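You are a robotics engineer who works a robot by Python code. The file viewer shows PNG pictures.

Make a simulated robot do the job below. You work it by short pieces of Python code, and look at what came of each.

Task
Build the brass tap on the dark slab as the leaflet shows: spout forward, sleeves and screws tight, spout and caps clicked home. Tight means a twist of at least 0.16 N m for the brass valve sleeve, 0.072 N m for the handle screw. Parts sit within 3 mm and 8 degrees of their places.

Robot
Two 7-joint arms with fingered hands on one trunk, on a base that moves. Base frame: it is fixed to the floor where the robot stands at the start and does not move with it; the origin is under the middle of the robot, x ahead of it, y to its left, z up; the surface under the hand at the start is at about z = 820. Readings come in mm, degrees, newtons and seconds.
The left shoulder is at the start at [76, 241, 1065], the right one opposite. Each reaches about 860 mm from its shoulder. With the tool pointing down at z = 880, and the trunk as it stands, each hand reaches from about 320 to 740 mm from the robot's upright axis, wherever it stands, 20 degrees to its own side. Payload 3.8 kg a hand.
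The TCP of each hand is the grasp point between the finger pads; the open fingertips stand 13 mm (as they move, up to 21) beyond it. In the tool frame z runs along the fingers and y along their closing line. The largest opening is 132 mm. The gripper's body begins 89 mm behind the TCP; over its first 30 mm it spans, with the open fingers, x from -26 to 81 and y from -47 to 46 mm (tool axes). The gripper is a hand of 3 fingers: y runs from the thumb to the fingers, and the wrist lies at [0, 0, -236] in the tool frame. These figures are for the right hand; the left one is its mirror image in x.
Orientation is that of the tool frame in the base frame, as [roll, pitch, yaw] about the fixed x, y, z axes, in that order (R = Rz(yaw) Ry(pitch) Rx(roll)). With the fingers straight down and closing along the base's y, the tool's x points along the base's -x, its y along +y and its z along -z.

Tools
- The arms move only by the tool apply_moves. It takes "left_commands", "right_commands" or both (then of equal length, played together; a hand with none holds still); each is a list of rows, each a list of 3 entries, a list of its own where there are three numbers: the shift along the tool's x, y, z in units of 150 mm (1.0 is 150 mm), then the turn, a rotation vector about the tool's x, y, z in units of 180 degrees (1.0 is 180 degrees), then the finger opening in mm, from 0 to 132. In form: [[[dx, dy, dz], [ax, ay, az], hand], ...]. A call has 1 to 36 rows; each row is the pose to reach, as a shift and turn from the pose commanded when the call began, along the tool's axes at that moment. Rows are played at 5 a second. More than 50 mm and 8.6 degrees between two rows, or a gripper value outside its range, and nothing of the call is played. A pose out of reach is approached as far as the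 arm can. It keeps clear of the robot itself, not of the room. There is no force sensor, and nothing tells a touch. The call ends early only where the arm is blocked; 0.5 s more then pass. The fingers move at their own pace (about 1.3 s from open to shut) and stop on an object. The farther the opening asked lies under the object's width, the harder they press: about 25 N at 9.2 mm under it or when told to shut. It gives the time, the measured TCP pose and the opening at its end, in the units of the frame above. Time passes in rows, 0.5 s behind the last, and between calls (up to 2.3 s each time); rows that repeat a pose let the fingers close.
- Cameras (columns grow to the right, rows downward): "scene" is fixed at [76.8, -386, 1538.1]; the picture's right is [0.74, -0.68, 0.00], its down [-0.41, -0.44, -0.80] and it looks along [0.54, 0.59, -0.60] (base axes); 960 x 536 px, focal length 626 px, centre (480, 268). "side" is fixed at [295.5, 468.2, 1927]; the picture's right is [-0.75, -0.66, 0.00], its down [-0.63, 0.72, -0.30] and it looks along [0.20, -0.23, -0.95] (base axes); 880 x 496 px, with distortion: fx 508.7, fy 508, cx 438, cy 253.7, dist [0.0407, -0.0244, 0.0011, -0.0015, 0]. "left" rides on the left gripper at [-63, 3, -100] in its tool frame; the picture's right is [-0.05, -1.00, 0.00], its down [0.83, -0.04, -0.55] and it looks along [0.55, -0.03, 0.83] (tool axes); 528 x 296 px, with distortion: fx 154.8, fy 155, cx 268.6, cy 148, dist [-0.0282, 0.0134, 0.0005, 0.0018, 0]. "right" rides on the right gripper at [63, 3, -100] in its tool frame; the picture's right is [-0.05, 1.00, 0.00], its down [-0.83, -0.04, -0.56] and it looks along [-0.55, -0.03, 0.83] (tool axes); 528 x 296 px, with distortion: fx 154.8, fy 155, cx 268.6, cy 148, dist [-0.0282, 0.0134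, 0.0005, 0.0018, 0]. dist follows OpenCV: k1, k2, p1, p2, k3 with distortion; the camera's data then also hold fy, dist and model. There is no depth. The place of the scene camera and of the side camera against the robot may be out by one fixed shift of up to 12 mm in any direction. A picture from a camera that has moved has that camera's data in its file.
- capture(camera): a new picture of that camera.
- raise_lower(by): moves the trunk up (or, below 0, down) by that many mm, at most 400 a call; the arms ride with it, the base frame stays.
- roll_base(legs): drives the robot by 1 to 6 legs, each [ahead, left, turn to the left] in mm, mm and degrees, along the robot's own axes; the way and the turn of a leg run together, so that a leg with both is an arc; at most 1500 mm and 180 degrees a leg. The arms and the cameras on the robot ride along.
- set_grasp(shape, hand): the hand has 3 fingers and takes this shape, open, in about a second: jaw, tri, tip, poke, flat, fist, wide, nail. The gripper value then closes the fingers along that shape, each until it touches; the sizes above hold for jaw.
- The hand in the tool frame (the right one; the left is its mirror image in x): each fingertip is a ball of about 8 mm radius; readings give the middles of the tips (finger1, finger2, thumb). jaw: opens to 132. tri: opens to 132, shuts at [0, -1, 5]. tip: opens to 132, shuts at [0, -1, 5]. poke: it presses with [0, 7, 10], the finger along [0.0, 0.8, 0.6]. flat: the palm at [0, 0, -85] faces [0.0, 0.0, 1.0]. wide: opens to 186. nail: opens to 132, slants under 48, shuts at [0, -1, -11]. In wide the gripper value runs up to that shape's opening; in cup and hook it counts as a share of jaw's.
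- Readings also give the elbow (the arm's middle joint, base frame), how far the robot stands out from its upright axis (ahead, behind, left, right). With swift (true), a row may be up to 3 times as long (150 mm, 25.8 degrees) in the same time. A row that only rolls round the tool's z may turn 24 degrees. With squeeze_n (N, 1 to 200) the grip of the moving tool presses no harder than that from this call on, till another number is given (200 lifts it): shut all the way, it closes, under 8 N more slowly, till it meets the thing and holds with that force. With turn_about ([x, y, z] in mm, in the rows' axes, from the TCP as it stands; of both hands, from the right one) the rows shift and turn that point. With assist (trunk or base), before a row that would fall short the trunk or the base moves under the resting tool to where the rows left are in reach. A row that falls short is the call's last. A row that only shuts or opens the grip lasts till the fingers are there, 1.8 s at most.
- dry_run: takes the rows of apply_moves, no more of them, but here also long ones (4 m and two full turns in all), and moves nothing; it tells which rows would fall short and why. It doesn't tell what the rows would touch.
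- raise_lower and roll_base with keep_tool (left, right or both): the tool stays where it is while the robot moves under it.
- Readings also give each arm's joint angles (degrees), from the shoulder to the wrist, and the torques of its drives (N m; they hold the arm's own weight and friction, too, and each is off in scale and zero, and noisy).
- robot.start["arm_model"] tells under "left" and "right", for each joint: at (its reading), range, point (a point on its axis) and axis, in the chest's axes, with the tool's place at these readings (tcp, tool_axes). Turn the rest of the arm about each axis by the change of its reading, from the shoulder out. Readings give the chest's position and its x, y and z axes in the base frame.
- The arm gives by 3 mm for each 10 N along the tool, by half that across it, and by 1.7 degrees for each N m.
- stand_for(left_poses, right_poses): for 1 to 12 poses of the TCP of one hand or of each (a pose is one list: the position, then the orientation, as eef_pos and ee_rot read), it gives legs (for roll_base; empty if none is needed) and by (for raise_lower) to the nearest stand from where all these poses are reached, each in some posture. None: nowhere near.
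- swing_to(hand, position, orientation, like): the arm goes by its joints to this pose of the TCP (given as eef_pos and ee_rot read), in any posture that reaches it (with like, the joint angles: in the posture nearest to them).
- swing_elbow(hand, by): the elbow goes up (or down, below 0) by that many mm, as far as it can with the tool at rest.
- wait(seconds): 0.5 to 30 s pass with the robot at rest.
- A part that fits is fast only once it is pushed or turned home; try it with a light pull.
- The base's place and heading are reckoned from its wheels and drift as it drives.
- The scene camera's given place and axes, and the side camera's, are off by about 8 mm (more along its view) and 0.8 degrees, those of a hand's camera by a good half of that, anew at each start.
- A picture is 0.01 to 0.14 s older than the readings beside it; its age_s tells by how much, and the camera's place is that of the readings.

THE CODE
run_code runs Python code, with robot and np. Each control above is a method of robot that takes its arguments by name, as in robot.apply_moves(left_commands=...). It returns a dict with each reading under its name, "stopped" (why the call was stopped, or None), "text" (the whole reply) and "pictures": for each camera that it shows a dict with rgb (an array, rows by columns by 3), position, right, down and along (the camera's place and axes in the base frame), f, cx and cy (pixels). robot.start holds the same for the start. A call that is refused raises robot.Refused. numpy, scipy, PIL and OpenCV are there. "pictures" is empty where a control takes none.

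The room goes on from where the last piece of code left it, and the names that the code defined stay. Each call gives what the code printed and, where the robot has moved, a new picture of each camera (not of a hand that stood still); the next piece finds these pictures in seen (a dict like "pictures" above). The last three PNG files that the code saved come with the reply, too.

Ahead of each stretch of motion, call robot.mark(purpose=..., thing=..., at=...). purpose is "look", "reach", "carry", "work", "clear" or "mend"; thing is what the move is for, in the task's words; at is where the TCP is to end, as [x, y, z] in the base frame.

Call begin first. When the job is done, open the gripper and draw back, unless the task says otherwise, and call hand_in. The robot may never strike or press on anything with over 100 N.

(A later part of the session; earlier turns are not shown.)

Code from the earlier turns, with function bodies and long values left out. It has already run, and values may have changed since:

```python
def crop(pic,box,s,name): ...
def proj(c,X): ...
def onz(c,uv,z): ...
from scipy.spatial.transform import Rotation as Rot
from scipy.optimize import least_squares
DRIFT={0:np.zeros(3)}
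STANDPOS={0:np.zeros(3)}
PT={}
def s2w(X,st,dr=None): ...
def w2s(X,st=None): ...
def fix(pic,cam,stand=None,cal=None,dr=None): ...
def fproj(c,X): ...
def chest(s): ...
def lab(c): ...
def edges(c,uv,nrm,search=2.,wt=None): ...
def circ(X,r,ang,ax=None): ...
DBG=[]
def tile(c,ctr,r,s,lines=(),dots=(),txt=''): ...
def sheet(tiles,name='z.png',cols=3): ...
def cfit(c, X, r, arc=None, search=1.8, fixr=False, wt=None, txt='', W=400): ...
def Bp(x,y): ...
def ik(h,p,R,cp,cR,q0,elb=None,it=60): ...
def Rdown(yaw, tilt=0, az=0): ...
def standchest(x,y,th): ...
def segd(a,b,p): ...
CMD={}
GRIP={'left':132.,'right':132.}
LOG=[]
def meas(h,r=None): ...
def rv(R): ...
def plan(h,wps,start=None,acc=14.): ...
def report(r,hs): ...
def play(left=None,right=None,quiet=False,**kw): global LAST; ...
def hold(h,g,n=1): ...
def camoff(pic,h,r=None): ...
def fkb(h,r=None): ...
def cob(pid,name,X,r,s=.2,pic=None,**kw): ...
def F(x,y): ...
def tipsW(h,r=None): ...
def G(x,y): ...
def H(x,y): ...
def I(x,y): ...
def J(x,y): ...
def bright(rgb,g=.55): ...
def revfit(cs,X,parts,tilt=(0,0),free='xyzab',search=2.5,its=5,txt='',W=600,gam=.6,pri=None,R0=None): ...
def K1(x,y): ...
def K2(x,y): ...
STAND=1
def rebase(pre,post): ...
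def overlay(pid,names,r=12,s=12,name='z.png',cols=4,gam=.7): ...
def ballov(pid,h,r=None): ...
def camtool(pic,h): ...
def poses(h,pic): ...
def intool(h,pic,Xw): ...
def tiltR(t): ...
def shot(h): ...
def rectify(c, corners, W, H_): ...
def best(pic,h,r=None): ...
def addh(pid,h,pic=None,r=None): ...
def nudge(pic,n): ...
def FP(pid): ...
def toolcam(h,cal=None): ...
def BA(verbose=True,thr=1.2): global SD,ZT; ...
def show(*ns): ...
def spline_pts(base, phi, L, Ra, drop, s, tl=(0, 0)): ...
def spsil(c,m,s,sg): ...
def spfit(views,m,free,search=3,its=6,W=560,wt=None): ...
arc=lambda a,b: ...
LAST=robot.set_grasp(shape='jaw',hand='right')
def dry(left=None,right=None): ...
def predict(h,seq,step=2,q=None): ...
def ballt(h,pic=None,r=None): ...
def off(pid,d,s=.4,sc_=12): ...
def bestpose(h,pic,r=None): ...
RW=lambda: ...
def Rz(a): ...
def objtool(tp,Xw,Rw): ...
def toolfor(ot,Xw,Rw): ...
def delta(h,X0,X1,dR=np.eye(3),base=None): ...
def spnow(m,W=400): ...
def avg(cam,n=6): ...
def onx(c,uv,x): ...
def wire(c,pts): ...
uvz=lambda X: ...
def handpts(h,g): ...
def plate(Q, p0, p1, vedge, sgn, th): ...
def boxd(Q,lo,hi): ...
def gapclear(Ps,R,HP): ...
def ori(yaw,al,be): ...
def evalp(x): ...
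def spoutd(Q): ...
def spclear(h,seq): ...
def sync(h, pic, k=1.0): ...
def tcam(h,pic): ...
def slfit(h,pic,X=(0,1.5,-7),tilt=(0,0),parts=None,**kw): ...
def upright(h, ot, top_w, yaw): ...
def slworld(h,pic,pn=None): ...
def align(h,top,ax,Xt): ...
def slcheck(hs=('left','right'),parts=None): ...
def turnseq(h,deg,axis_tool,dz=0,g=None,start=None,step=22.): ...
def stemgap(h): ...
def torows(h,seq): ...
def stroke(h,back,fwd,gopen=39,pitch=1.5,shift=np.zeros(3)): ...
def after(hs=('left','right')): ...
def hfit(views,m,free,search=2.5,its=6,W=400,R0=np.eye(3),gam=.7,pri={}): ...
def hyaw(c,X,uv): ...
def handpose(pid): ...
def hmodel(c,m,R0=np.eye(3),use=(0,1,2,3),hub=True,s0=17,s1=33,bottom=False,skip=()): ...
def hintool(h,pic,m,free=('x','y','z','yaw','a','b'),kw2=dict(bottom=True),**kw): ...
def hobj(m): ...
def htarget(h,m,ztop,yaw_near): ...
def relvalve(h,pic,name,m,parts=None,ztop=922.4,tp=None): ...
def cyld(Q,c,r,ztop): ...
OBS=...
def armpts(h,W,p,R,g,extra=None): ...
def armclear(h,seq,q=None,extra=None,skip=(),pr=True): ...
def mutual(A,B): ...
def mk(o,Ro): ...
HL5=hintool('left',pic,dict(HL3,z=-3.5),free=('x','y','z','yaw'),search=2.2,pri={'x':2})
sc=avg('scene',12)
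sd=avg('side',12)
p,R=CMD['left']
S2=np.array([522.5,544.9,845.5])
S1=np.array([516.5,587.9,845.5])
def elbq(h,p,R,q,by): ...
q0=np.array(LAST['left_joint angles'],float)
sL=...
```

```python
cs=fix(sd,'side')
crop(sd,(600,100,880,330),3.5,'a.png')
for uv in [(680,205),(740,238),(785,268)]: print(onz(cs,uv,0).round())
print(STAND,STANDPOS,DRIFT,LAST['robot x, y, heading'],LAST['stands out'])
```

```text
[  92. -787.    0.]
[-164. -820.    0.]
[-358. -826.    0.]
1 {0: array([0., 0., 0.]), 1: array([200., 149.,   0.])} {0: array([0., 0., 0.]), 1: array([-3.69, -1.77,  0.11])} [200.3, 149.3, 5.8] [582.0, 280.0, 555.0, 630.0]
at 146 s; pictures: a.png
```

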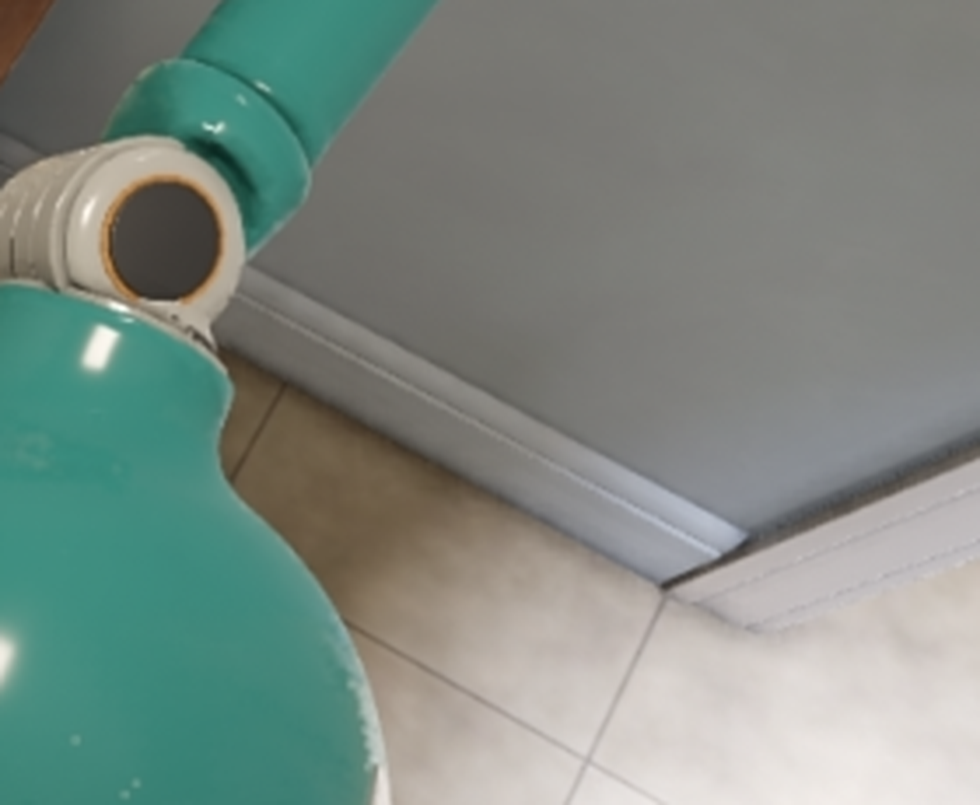

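```python
OBST=OBS; OBS=[]
def armclear(h,seq,q=None,extra=None,skip=(),pr=True):
    c_,R_=chest(LAST); q=np.array(LAST[h+'_joint angles'],float) if q is None else q; best_={}; AP=[]; qs=[]; er=0
    for i,(p,R,g) in enumerate(seq):
        q,err,W=ik(h,p,R,c_,R_,q); A=armpts(h,W,p,R,g,extra); AP.append(A); qs.append(q); er=max(er,err)
        D={k:(cyld(A,*v)-A[:,3]).min() for k,v in OBST.items() if k not in skip}
        D['spout']=(spoutd(A[:,:3])-A[:,3]).min(); D['wall']=(766+.13*(A[:,0]-352)-A[:,1]-A[:,3]).min()
        for k,d in D.items():
            if k not in best_ or d<best_[k][0]: best_[k]=(round(float(d)),i)
    if pr: print(h,len(seq),'rows',best_,'ikerr',round(er,1),'\n   end elbow',W[3].round(),'q',q.round(),'\n   qmin',np.min(qs,0).round(),'qmax',np.max(qs,0).round())
    return AP,q
robot.mark(purpose='clear',thing='let go of the hot handle',at=CMD['left'][0].tolist())
r=robot.set_grasp(shape='tip',hand='left'); LAST=r; LOG.append(r); GRIP['left']=132; report(r,['left'])
DBG.clear()
picA=avg('left',6); tpA=bestpose('left',picA); r_before=r
mA=hintool('left',picA,dict(HL5,z=-5.5),free=('x','y','z','yaw'),search=2.5)
robot.mark(purpose='reach',thing='step right so the elbow clears the wall at the handle screws',at=CMD['left'][0].tolist())
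r=robot.roll_base(legs=[[0,-70,0]],keep_tool='left'); LAST=r; LOG.append(r); report(r,['left','right']); print(r['robot x, y, heading'],r['chest position'])
picB=avg('left',6); tpB=bestpose('left',picB)
print(tpA[0],tpB[0],rv(tpB[1]@tpA[1].T))
sheet(DBG,'a.png',2)
```

```text
left t=146.4 p=[678.6 484.9 939.5] err=[ 0.05 -1.29 -0.81] rerr=[0.06, 0.16, 0.05] w=131.3 elb=[430.6, 651.5, 1164.8]
   q=[120.4, 83.8, -81.5, 103.3, -75.4, 90.5, -85.7] tips=[[-12.8, 68.0, 7.7], [12.0, 70.4, 5.9], [-0.1, -72.1, 6.0]]
   tq=[11.19, 2.77, 6.38, -1.41, -0.07, -0.01, -0.02]
{'x': -0.79, 'y': -4.04, 'z': -8.92, 'yaw': -46.11, 'a': 0.24, 'b': -0.01, 'ri': 2.7, 'zs': -6.63, 'rs': 4.74, 'rh': 11.76, 'hh': 17.66} 0.11
left t=148.6 p=[678.1 487.7 940.8] err=[-0.45  1.51  0.49] rerr=[0.08, 0.02, -0.15] w=131.1 elb=[400.7, 605.3, 1161.6]
   q=[117.2, 90.9, -80.6, 99.7, -75.9, 91.2, -96.6] tips=[[-12.6, 74.4, 5.4], [12.1, 74.4, 5.2], [0.1, -75.2, 4.7]]
   tq=[9.71, 3.43, 6.39, -0.91, -0.05, 0.0, 0.0]
right t=148.6 p=[ 602.7 -448.7  982. ] err=[  2.7 -68.7   2. ] rerr=[0.13, -0.18, -0.3] w=46.6 elb=[315.2, -459.7, 1138.1]
   q=[137.5, 127.1, -96.9, 100.8, 101.3, -104.0, -1.8] tips=[[11.6, 30.8, 5.0], [-12.9, 30.7, 5.2], [0.1, -32.6, 4.1]]
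   tq=[2.34, -4.4, 6.42, -0.95, -0.03, 0.11, 0.1]
[206.9, 82.3, 5.5] [248.1, 85.6, 1070.3]
[679.03 485.75 939.  ] [678.26 488.58 939.91] [-0.07 -0.06 -0.17]
at 149 s; pictures: scene, right, left, side, a.png
```

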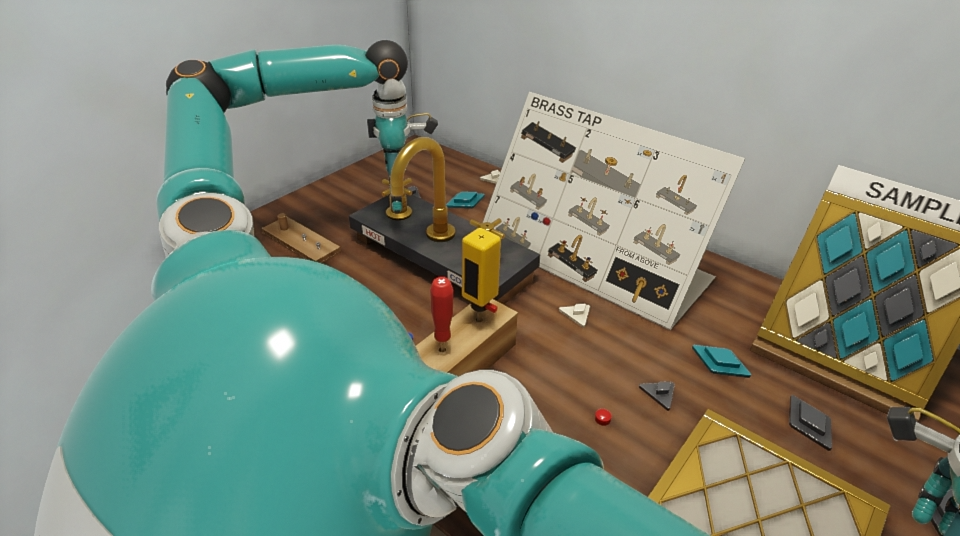

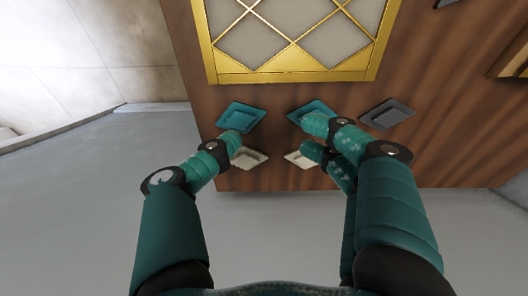

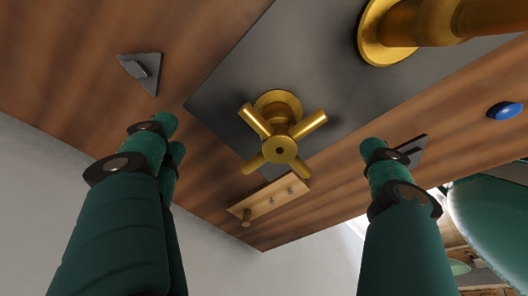

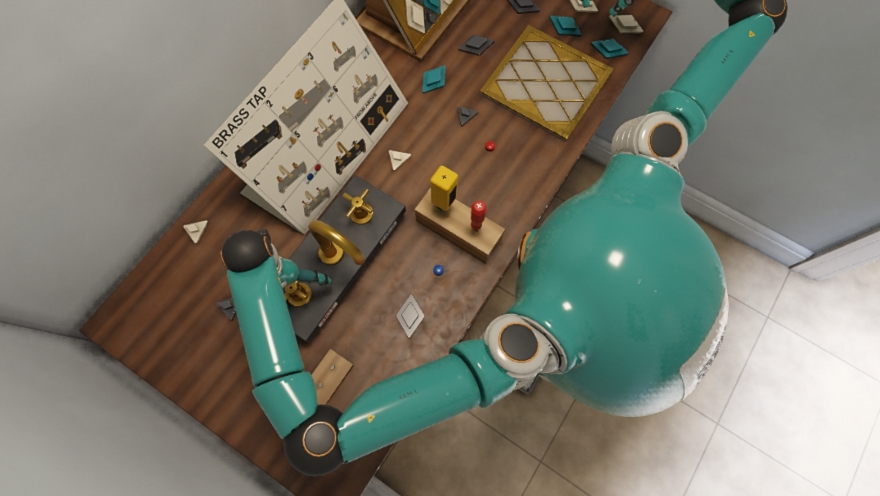

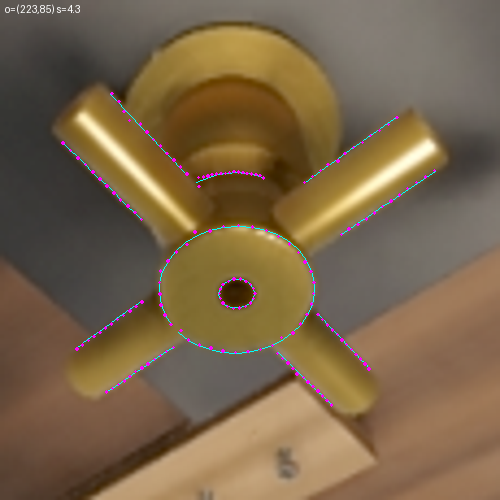

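```python
import cv2
DBG.clear()
mB=hintool('left',picB,dict(mA,y=mA['y']-1.5,x=mA['x']-.5,z=mA['z']+.8),free=('x','y','z','yaw'),search=2.5)
XA=tpA[0]+tpA[1]@hobj(mA)[0]; XB=tpB[0]+tpB[1]@hobj(mB)[0]; print(XA,XB,w2s(PT['hot_top']))
def wcam(h,pic,tp):
    c=tcam(h,pic); p,Rz_=s2w(tp[0]+tp[1]@c['position'],STAND)
    return dict(c,position=p,right=Rz_@tp[1]@c['right'],down=Rz_@tp[1]@c['down'],along=Rz_@tp[1]@c['along'])
cA=wcam('left',picA,tpA)
feat=[((117,56),826),((160,54),826),((156,95),826),((185,106),880.4),((226,208),834.3),((311,188),834.3),((247,223),860),((504,110),828),((425,136),826),((279,149),947.3),((243,111),941),((322,115),941),((362,40),886),((385,62),886),((262,251),821)]
gA=cv2.cvtColor(picA['rgb'],cv2.COLOR_RGB2GRAY); gB=cv2.cvtColor(picB['rgb'],cv2.COLOR_RGB2GRAY)
u0=np.float32([f[0] for f in feat]); u1,st_,er=cv2.calcOpticalFlowPyrLK(gA,gB,u0[:,None],None,winSize=(11,11),maxLevel=1); u1=u1[:,0]
X3=np.array([onz(cA,f[0],f[1]) for f in feat])
def res(x):
    tp=(tpA[0]+x[:3],Rot.from_rotvec(np.radians(x[3:])).as_matrix()@tpA[1]); return (fproj(wcam('left',picB,tp),X3)-u1).ravel()
rs=least_squares(res,np.zeros(6),loss='cauchy',f_scale=.2); print(rs.x,np.round(rs.fun.reshape(-1,2),2).tolist())
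print('odo',tpB[0]-tpA[0],rv(tpB[1]@tpA[1].T))
sheet(DBG,'a.png',2)
```

```text
{'x': -1.94, 'y': -5.5, 'z': -8.29, 'yaw': -46.09, 'a': 0.24, 'b': -0.01, 'ri': 2.7, 'zs': -6.63, 'rs': 4.74, 'rh': 11.76, 'hh': 17.66} 0.15
[677.19 481.94 947.87] [676.47 482.93 948.13] [676.43 483.06 942.69]
[-0.02  1.72  1.29 -0.01 -0.1  -0.09] [[-0.24, 0.37], [0.27, -0.03], [0.01, 0.63], [-0.06, -0.35], [-0.71, -0.08], [-0.02, 0.05], [-0.07, -0.08], [-0.03, 0.09], [0.24, -0.21], [-0.05, -0.46], [0.16, 0.11], [-0.61, 0.02], [0.43, 1.34], [-1.5, -0.08], [0.07, 0.1]]
odo [-0.77  2.83  0.91] [-0.07 -0.06 -0.17]
at 149 s; pictures: a.png
```

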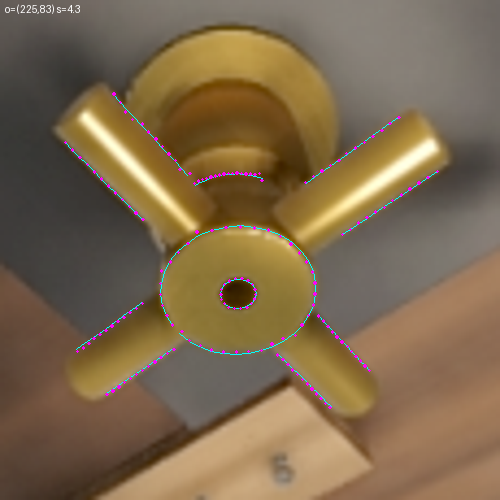

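```python
CMD['right']=meas('right'); CMD['left']=(np.array([678.3,487.6,940.3]),Rz(-.15)@CMD['left'][1])
HTOP=947.5
p,R=CMD['left']
yaw=100; Rg=Rdown(yaw); pg=w2s(S2)+[0,0,5+22]-Rg@[0,-1,0]
sL=plan('left',[dict(p=p+[0,0,48],g=100,b=20,v=25),dict(p=pg+[25,-10,85],R=Rdown(52+(yaw-52)*.65),g=22,b=50),dict(p=pg,R=Rg,v=22)])
AL,q=armclear('left',sL)
if dry(left=sL):
    robot.mark(purpose='reach',thing='first handle screw',at=pg.tolist())
    r=play(left=sL)
    pic=avg('left',8); tp=bestpose('left',pic)
    crop(dict(rgb=bright(pic['rgb'],.8)),(208,80,328,200),8,'a.png')
    c=wcam('left',pic,tp); print(proj(c,S2),proj(c,S1))
```

```text
left 12 rows {'yellow': (255, 1), 'red': (233, 11), 'peg': (61, 11), 'hot': (27, 2), 'cold': (132, 0), 'spout': (56, 0), 'wall': (68, 10)} ikerr 0.0 
   end elbow [ 246.  634. 1165.] q [111. 119. -90. 125. -78.  78. -57.] 
   qmin [111.  91. -90.  98. -78.  78. -97.] qmax [122. 119. -79. 125. -72.  97. -57.]
every row is in reach
left t=151.4 p=[528.  547.4 872.6] err=[1.23 0.36 0.1 ] rerr=[0.18, 0.13, -0.0] w=23.2 elb=[247.4, 635.6, 1166.6]
   q=[110.4, 119.4, -89.0, 124.7, -78.2, 78.1, -57.2] tips=[[-11.7, 18.1, 5.2], [12.8, 18.9, 4.7], [0.4, -19.7, 4.6]]
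   tq=[3.39, 2.38, 5.94, -0.91, -0.1, 0.09, -0.06]
[271.99 129.08] [221.34 124.61]
at 151 s; pictures: scene, left, side, a.png
```

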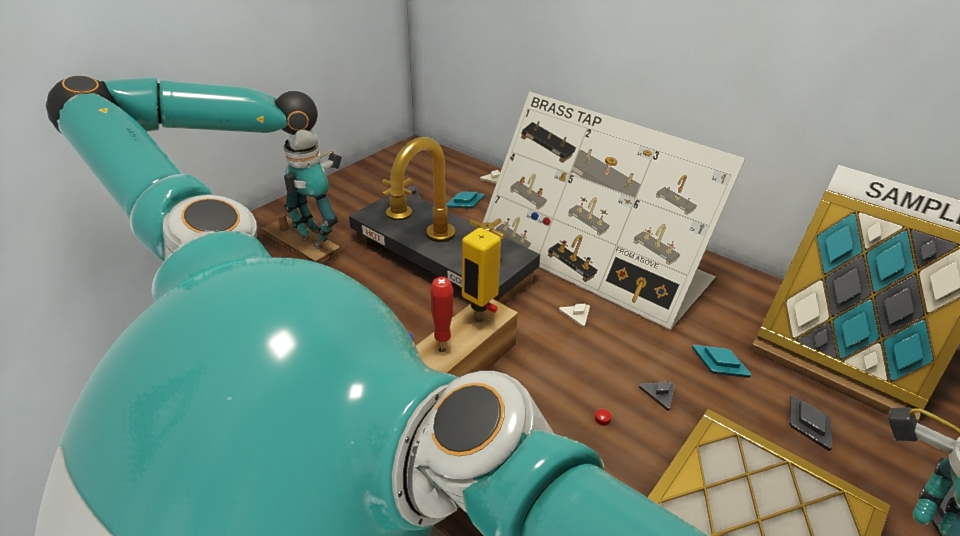

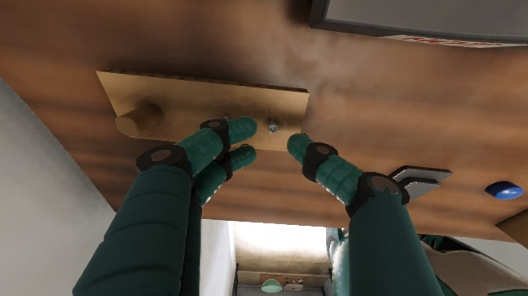

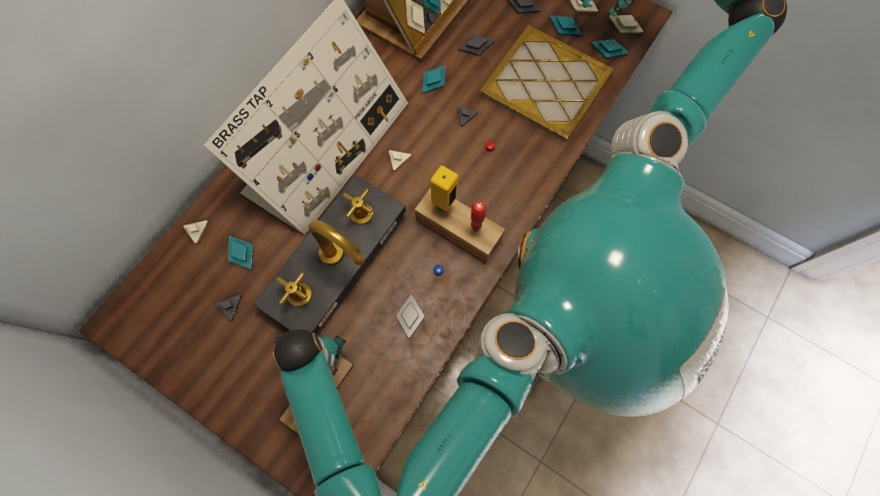

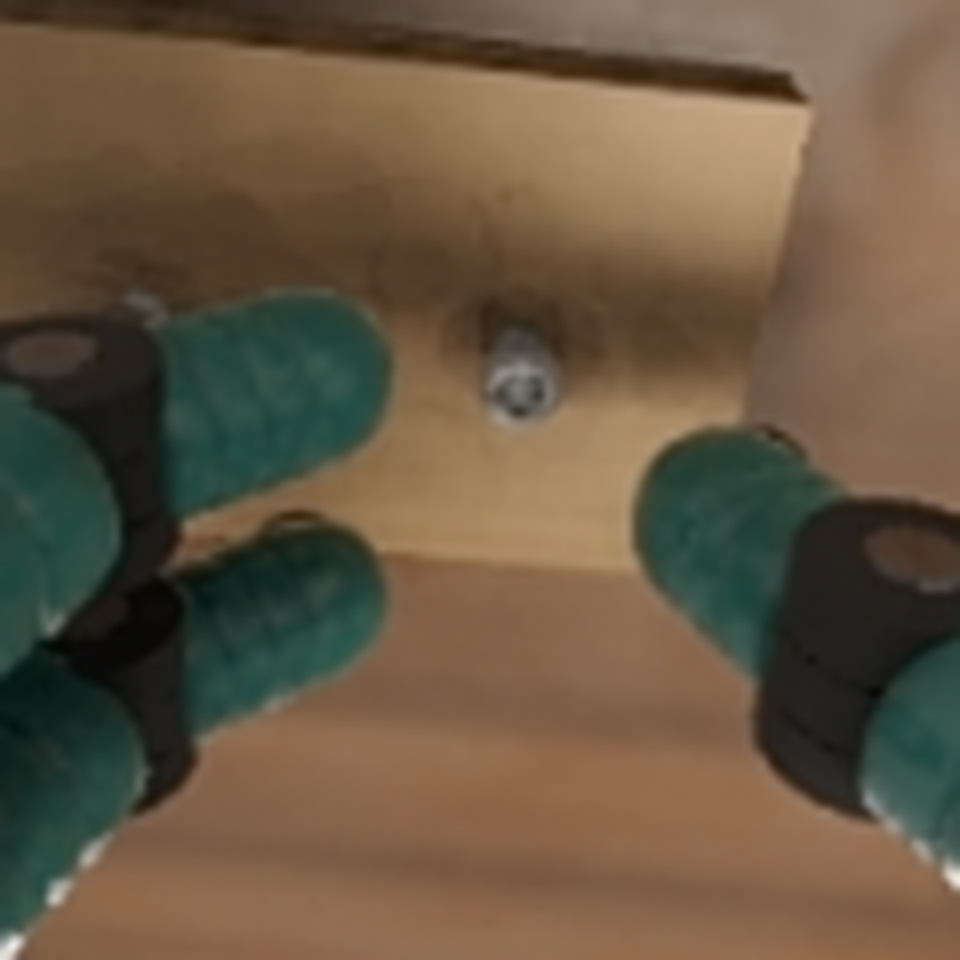

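```python
picS=pic; tpS=tp; cS=wcam('left',picS,tpS)
cB=wcam('left',picB,tpB); csc=fix(sc,'scene'); csd=fix(sd,'side')
def scrw(c,X,rh=4.1,hh=3.,rs=2.,zb=834.3):
    an=np.arange(0,361,12)
    return [fproj(c,circ(np.array(X),rh,an)),fproj(c,circ(np.array(X)-[0,0,hh],rh,an)),fproj(c,circ(np.r_[X[:2],zb],rs,an))]
T=[]
for c in (cS,cA,csc,csd):
    X=np.array([522.5,544.9,846.]); u=proj(c,X-[0,0,4]); cb=dict(c,rgb=bright(c['rgb'],.8))
    T.append(tile(cb,u,11,18,[],txt=str(u.round(1))))
for c in (cS,cA,csc,csd):
    u=proj(c,X-[0,0,4]); cb=dict(c,rgb=bright(c['rgb'],.8)); T.append(tile(cb,u,11,18,scrw(c,X)))
sheet(T,'a.png',4)
```

```text
at 151 s; pictures: a.png
```

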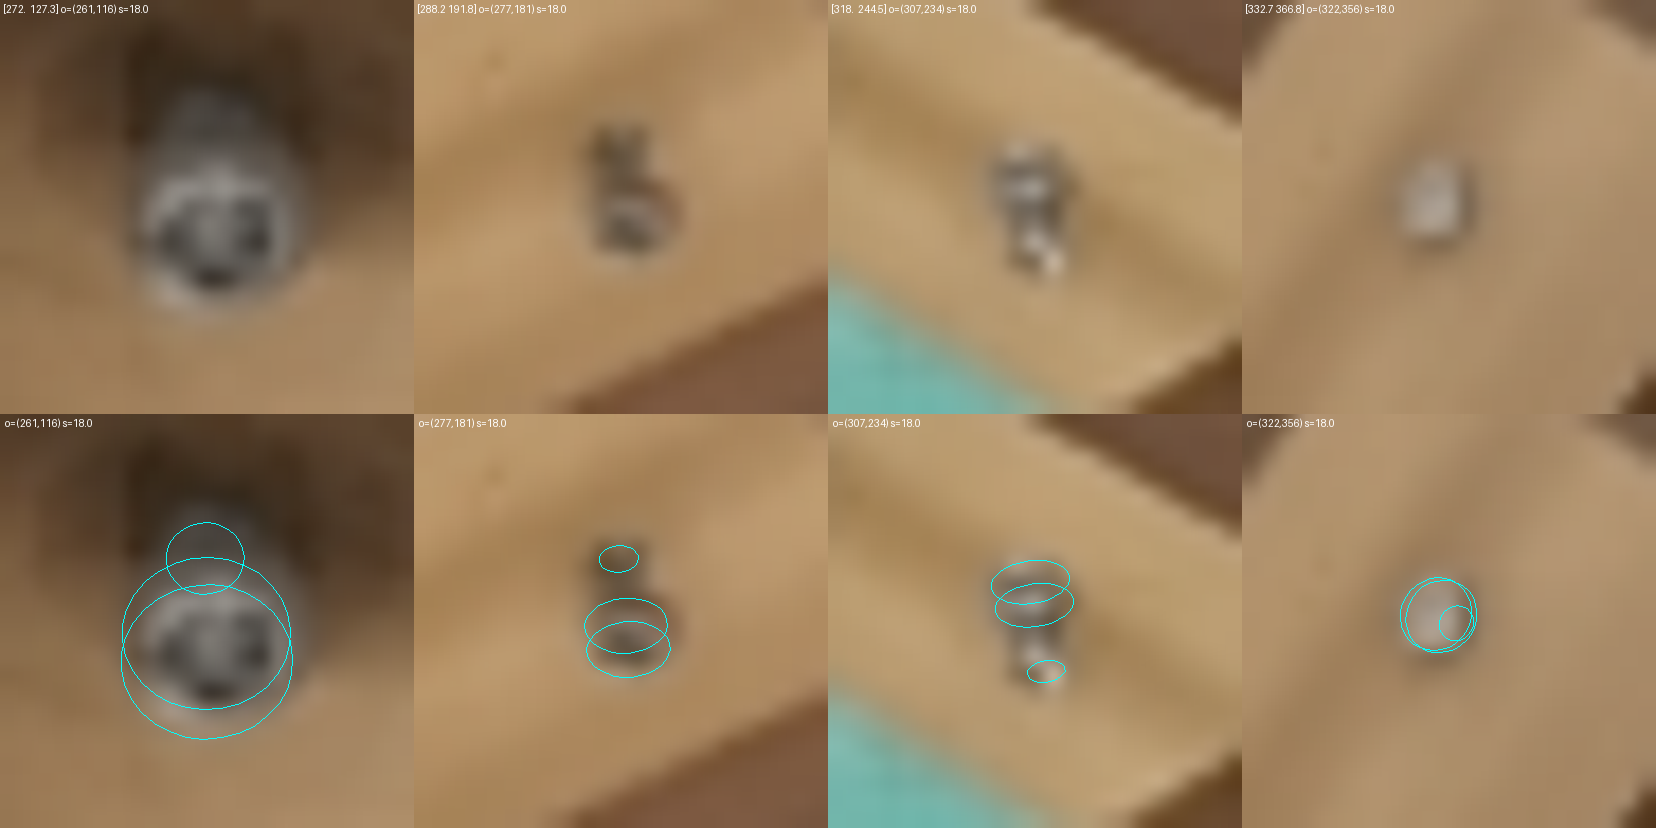

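```python
PIN=np.array([-6.2,-0.1,4.6])
o,_=objtool(tpS,[522.5,544.9,844.3],np.eye(3)); o=o+[-0.75,-0.45,0]; print(o)
p,R=CMD['left']
pg=p+tpS[1]@(o-PIN); print(pg)
robot.mark(purpose='reach',thing='first handle screw',at=pg.tolist())
s=plan('left',[dict(p=pg+[0,0,9],g=14,v=12,b=6),dict(p=pg,v=6)])
r=play(left=s,squeeze_n=6)
pic=avg('left',8); tp=bestpose('left',pic)
def scrt(c,X,ax=(0,0,1),rh=4.2,hh=3.3,rs=2.4,L=8.4):
    ax=np.array(ax,float); ax/=np.linalg.norm(ax); A=Rot.align_vectors([ax],[[0,0,1]])[0].as_matrix(); an=np.arange(0,361,12); X=np.array(X,float)
    return [fproj(c,circ(X-ax*hh/2,rh,an,A)),fproj(c,circ(X+ax*hh/2,rh,an,A)),fproj(c,circ(X+ax*(hh/2+L),rs,an,A))]
def tview(h,pic,X,name='a.png',r=24,s=16,gam=.75,lines=None,**kw):
    c=tcam(h,dict(rgb=bright(pic['rgb'],gam))); u=proj(c,np.array(X)+[0,0,4])
    sheet([tile(c,u,r,s,[]),tile(c,u,r,s,scrt(c,X,**kw)+([] if lines is None else lines))],name,2)
tview('left',pic,PIN)
print(objtool(tp,[522.5,544.9,844.3],np.eye(3))[0])
```

```text
[ 0.14 -1.74 28.67]
[520.74 544.38 848.43]
left t=152.7 p=[522.  544.3 849. ] err=[ 1.26 -0.08  0.57] rerr=[0.18, 0.13, -0.1] w=12.6 elb=[248.0, 633.6, 1165.9]
   q=[107.5, 119.3, -91.1, 126.5, -80.8, 73.6, -56.2] tips=[[-11.9, 13.5, 3.9], [12.1, 13.7, 5.0], [-0.2, -13.2, 3.8]]
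   tq=[4.14, 3.58, 5.72, -0.8, -0.02, 0.09, -0.01]
[-5.14 -0.2   4.02]
at 153 s; pictures: scene, left, side, a.png
```

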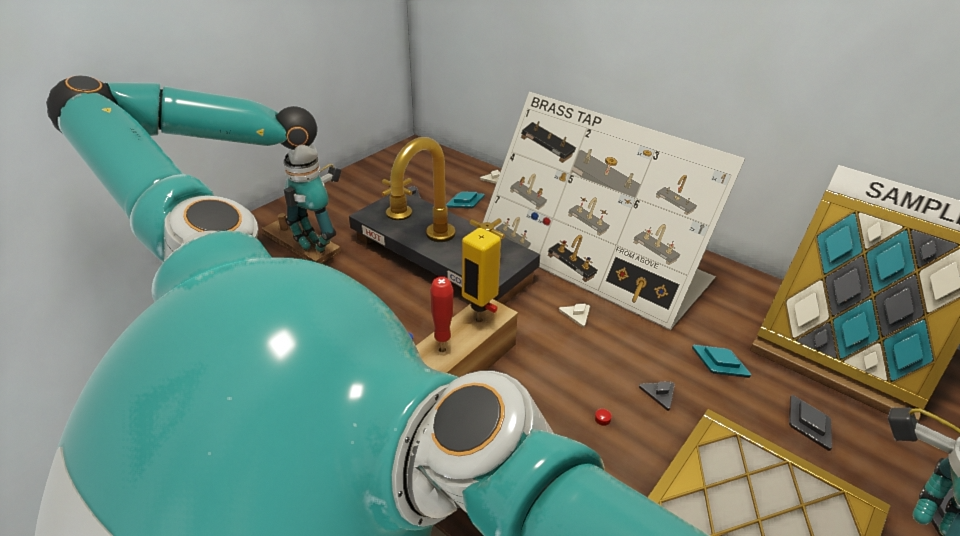

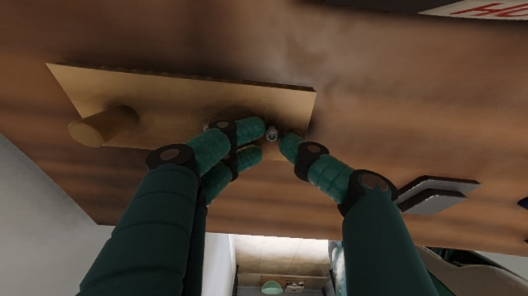

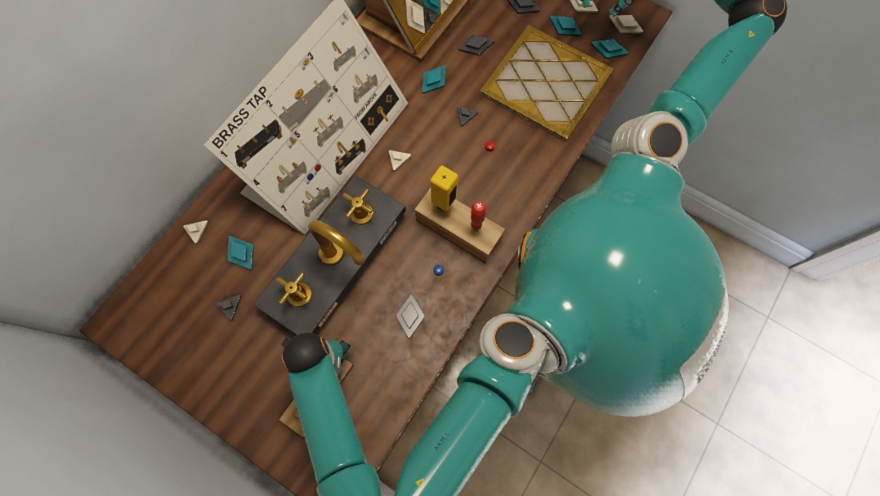

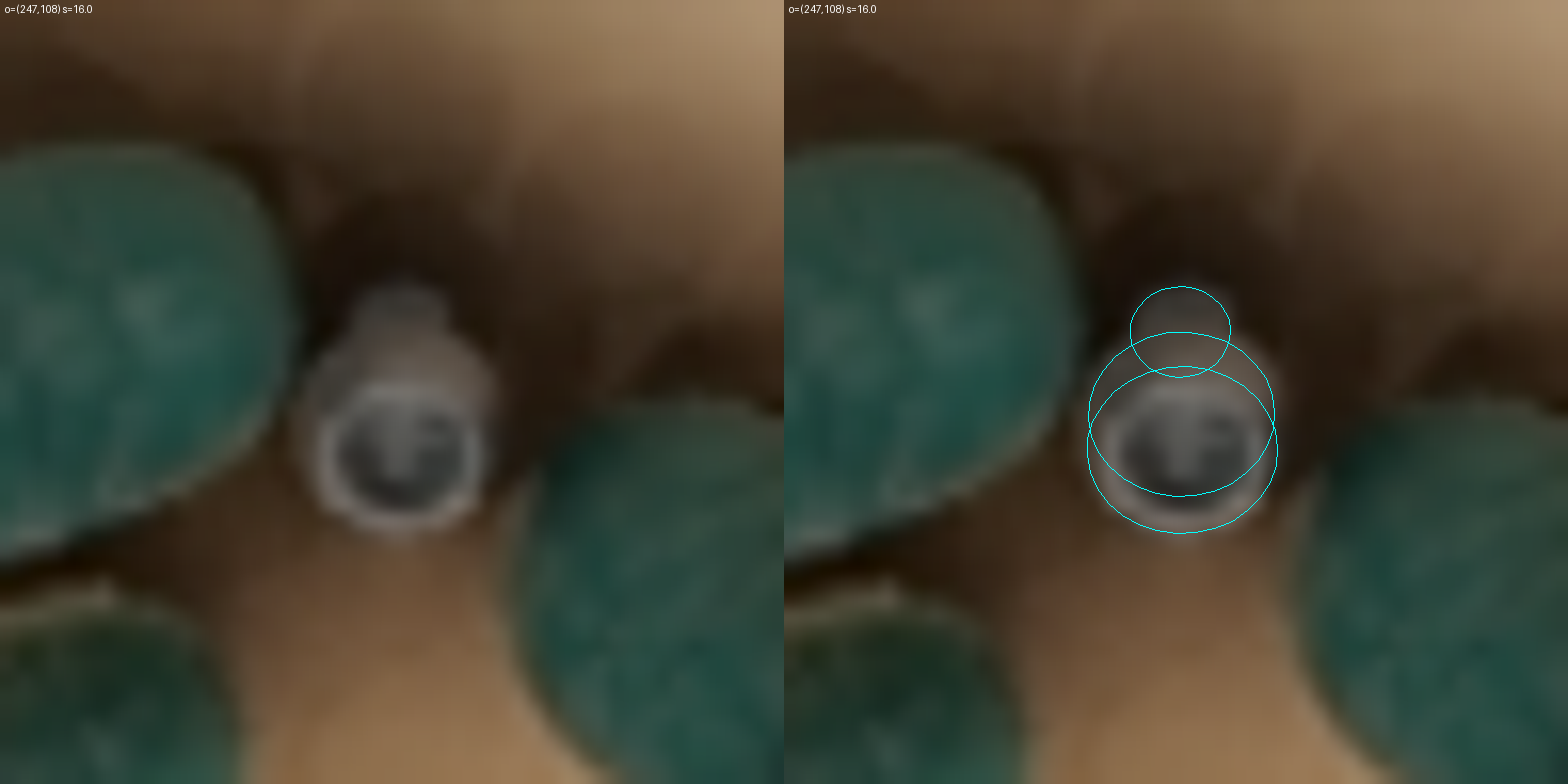

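```python
picS2=pic
robot.mark(purpose='reach',thing='first handle screw',at=CMD['left'][0].tolist())
r=play(left=hold('left',0,2),squeeze_n=6)
pic=avg('left',8); tp=bestpose('left',pic)
tview('left',pic,PIN,rh=4.4,hh=3.8)
```

```text
left t=154.0 p=[522.2 544.3 849.3] err=[ 1.46 -0.08  0.87] rerr=[0.18, 0.13, -0.1] w=1.3 elb=[248.0, 633.6, 1165.9]
   q=[107.6, 119.3, -91.0, 126.5, -80.8, 73.6, -56.2] tips=[[-11.8, 10.1, 5.9], [12.5, 3.6, 2.7], [0.2, -8.1, 3.0]]
   tq=[3.62, 3.18, 5.53, -0.73, -0.03, 0.05, -0.01]
at 154 s; pictures: scene, left, side, a.png
```

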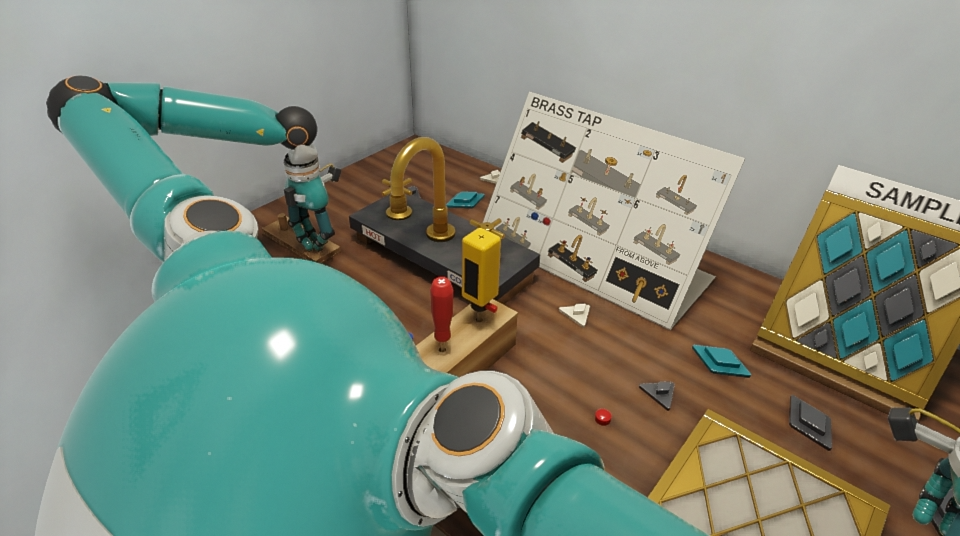

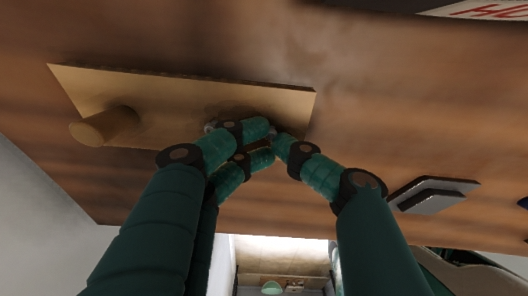

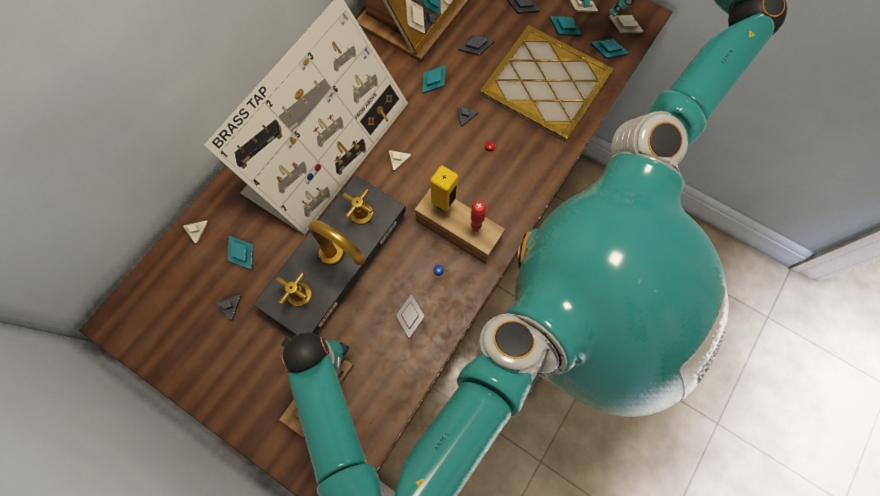

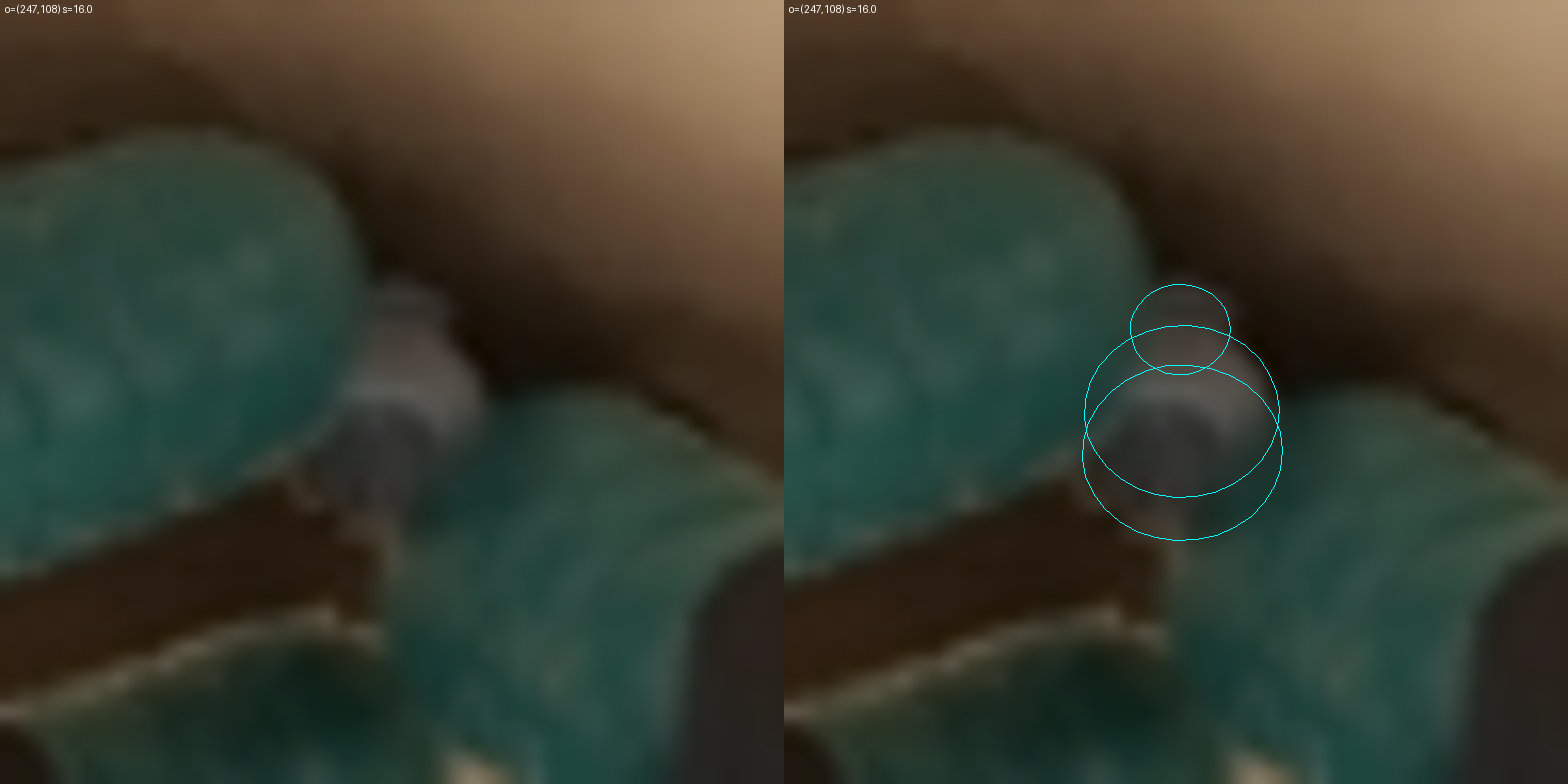

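```python
p,R=CMD['left']
side=R@np.array([0,-0.8,0])
robot.mark(purpose='carry',thing='first handle screw out of its board',at=(p+side+[0,0,22]).tolist())
r=play(left=[(p+side+[0,0,z],R,0) for z in (3,8,15,22)])
pic=avg('left',10); tp=bestpose('left',pic); picS3=pic; tpS3=tp
tview('left',pic,PIN+[0,1.2,0],rh=4.4,hh=3.8,L=16)
sc=avg('scene',10); csc=fix(sc,'scene'); u=proj(csc,s2w(tp[0]+tp[1]@PIN,1)[0]); print(u)
sheet([tile(dict(csc,rgb=bright(sc['rgb'],.8)),u,22,20)],'b.png',1)
```

```text
left t=155.3 p=[521.6 543.8 870.7] err=[0.72 0.2  0.27] rerr=[0.08, 0.12, -0.1] w=1.3 elb=[242.5, 636.2, 1170.9]
   q=[108.9, 120.2, -88.1, 126.2, -78.3, 77.3, -56.7] tips=[[-11.8, 10.1, 5.9], [12.5, 3.6, 2.7], [0.2, -8.1, 3.0]]
   tq=[4.09, 2.67, 5.73, -1.27, -0.02, 0.1, 0.03]
[316.9  234.19]
at 155 s; pictures: scene, left, side, a.png, b.png
```

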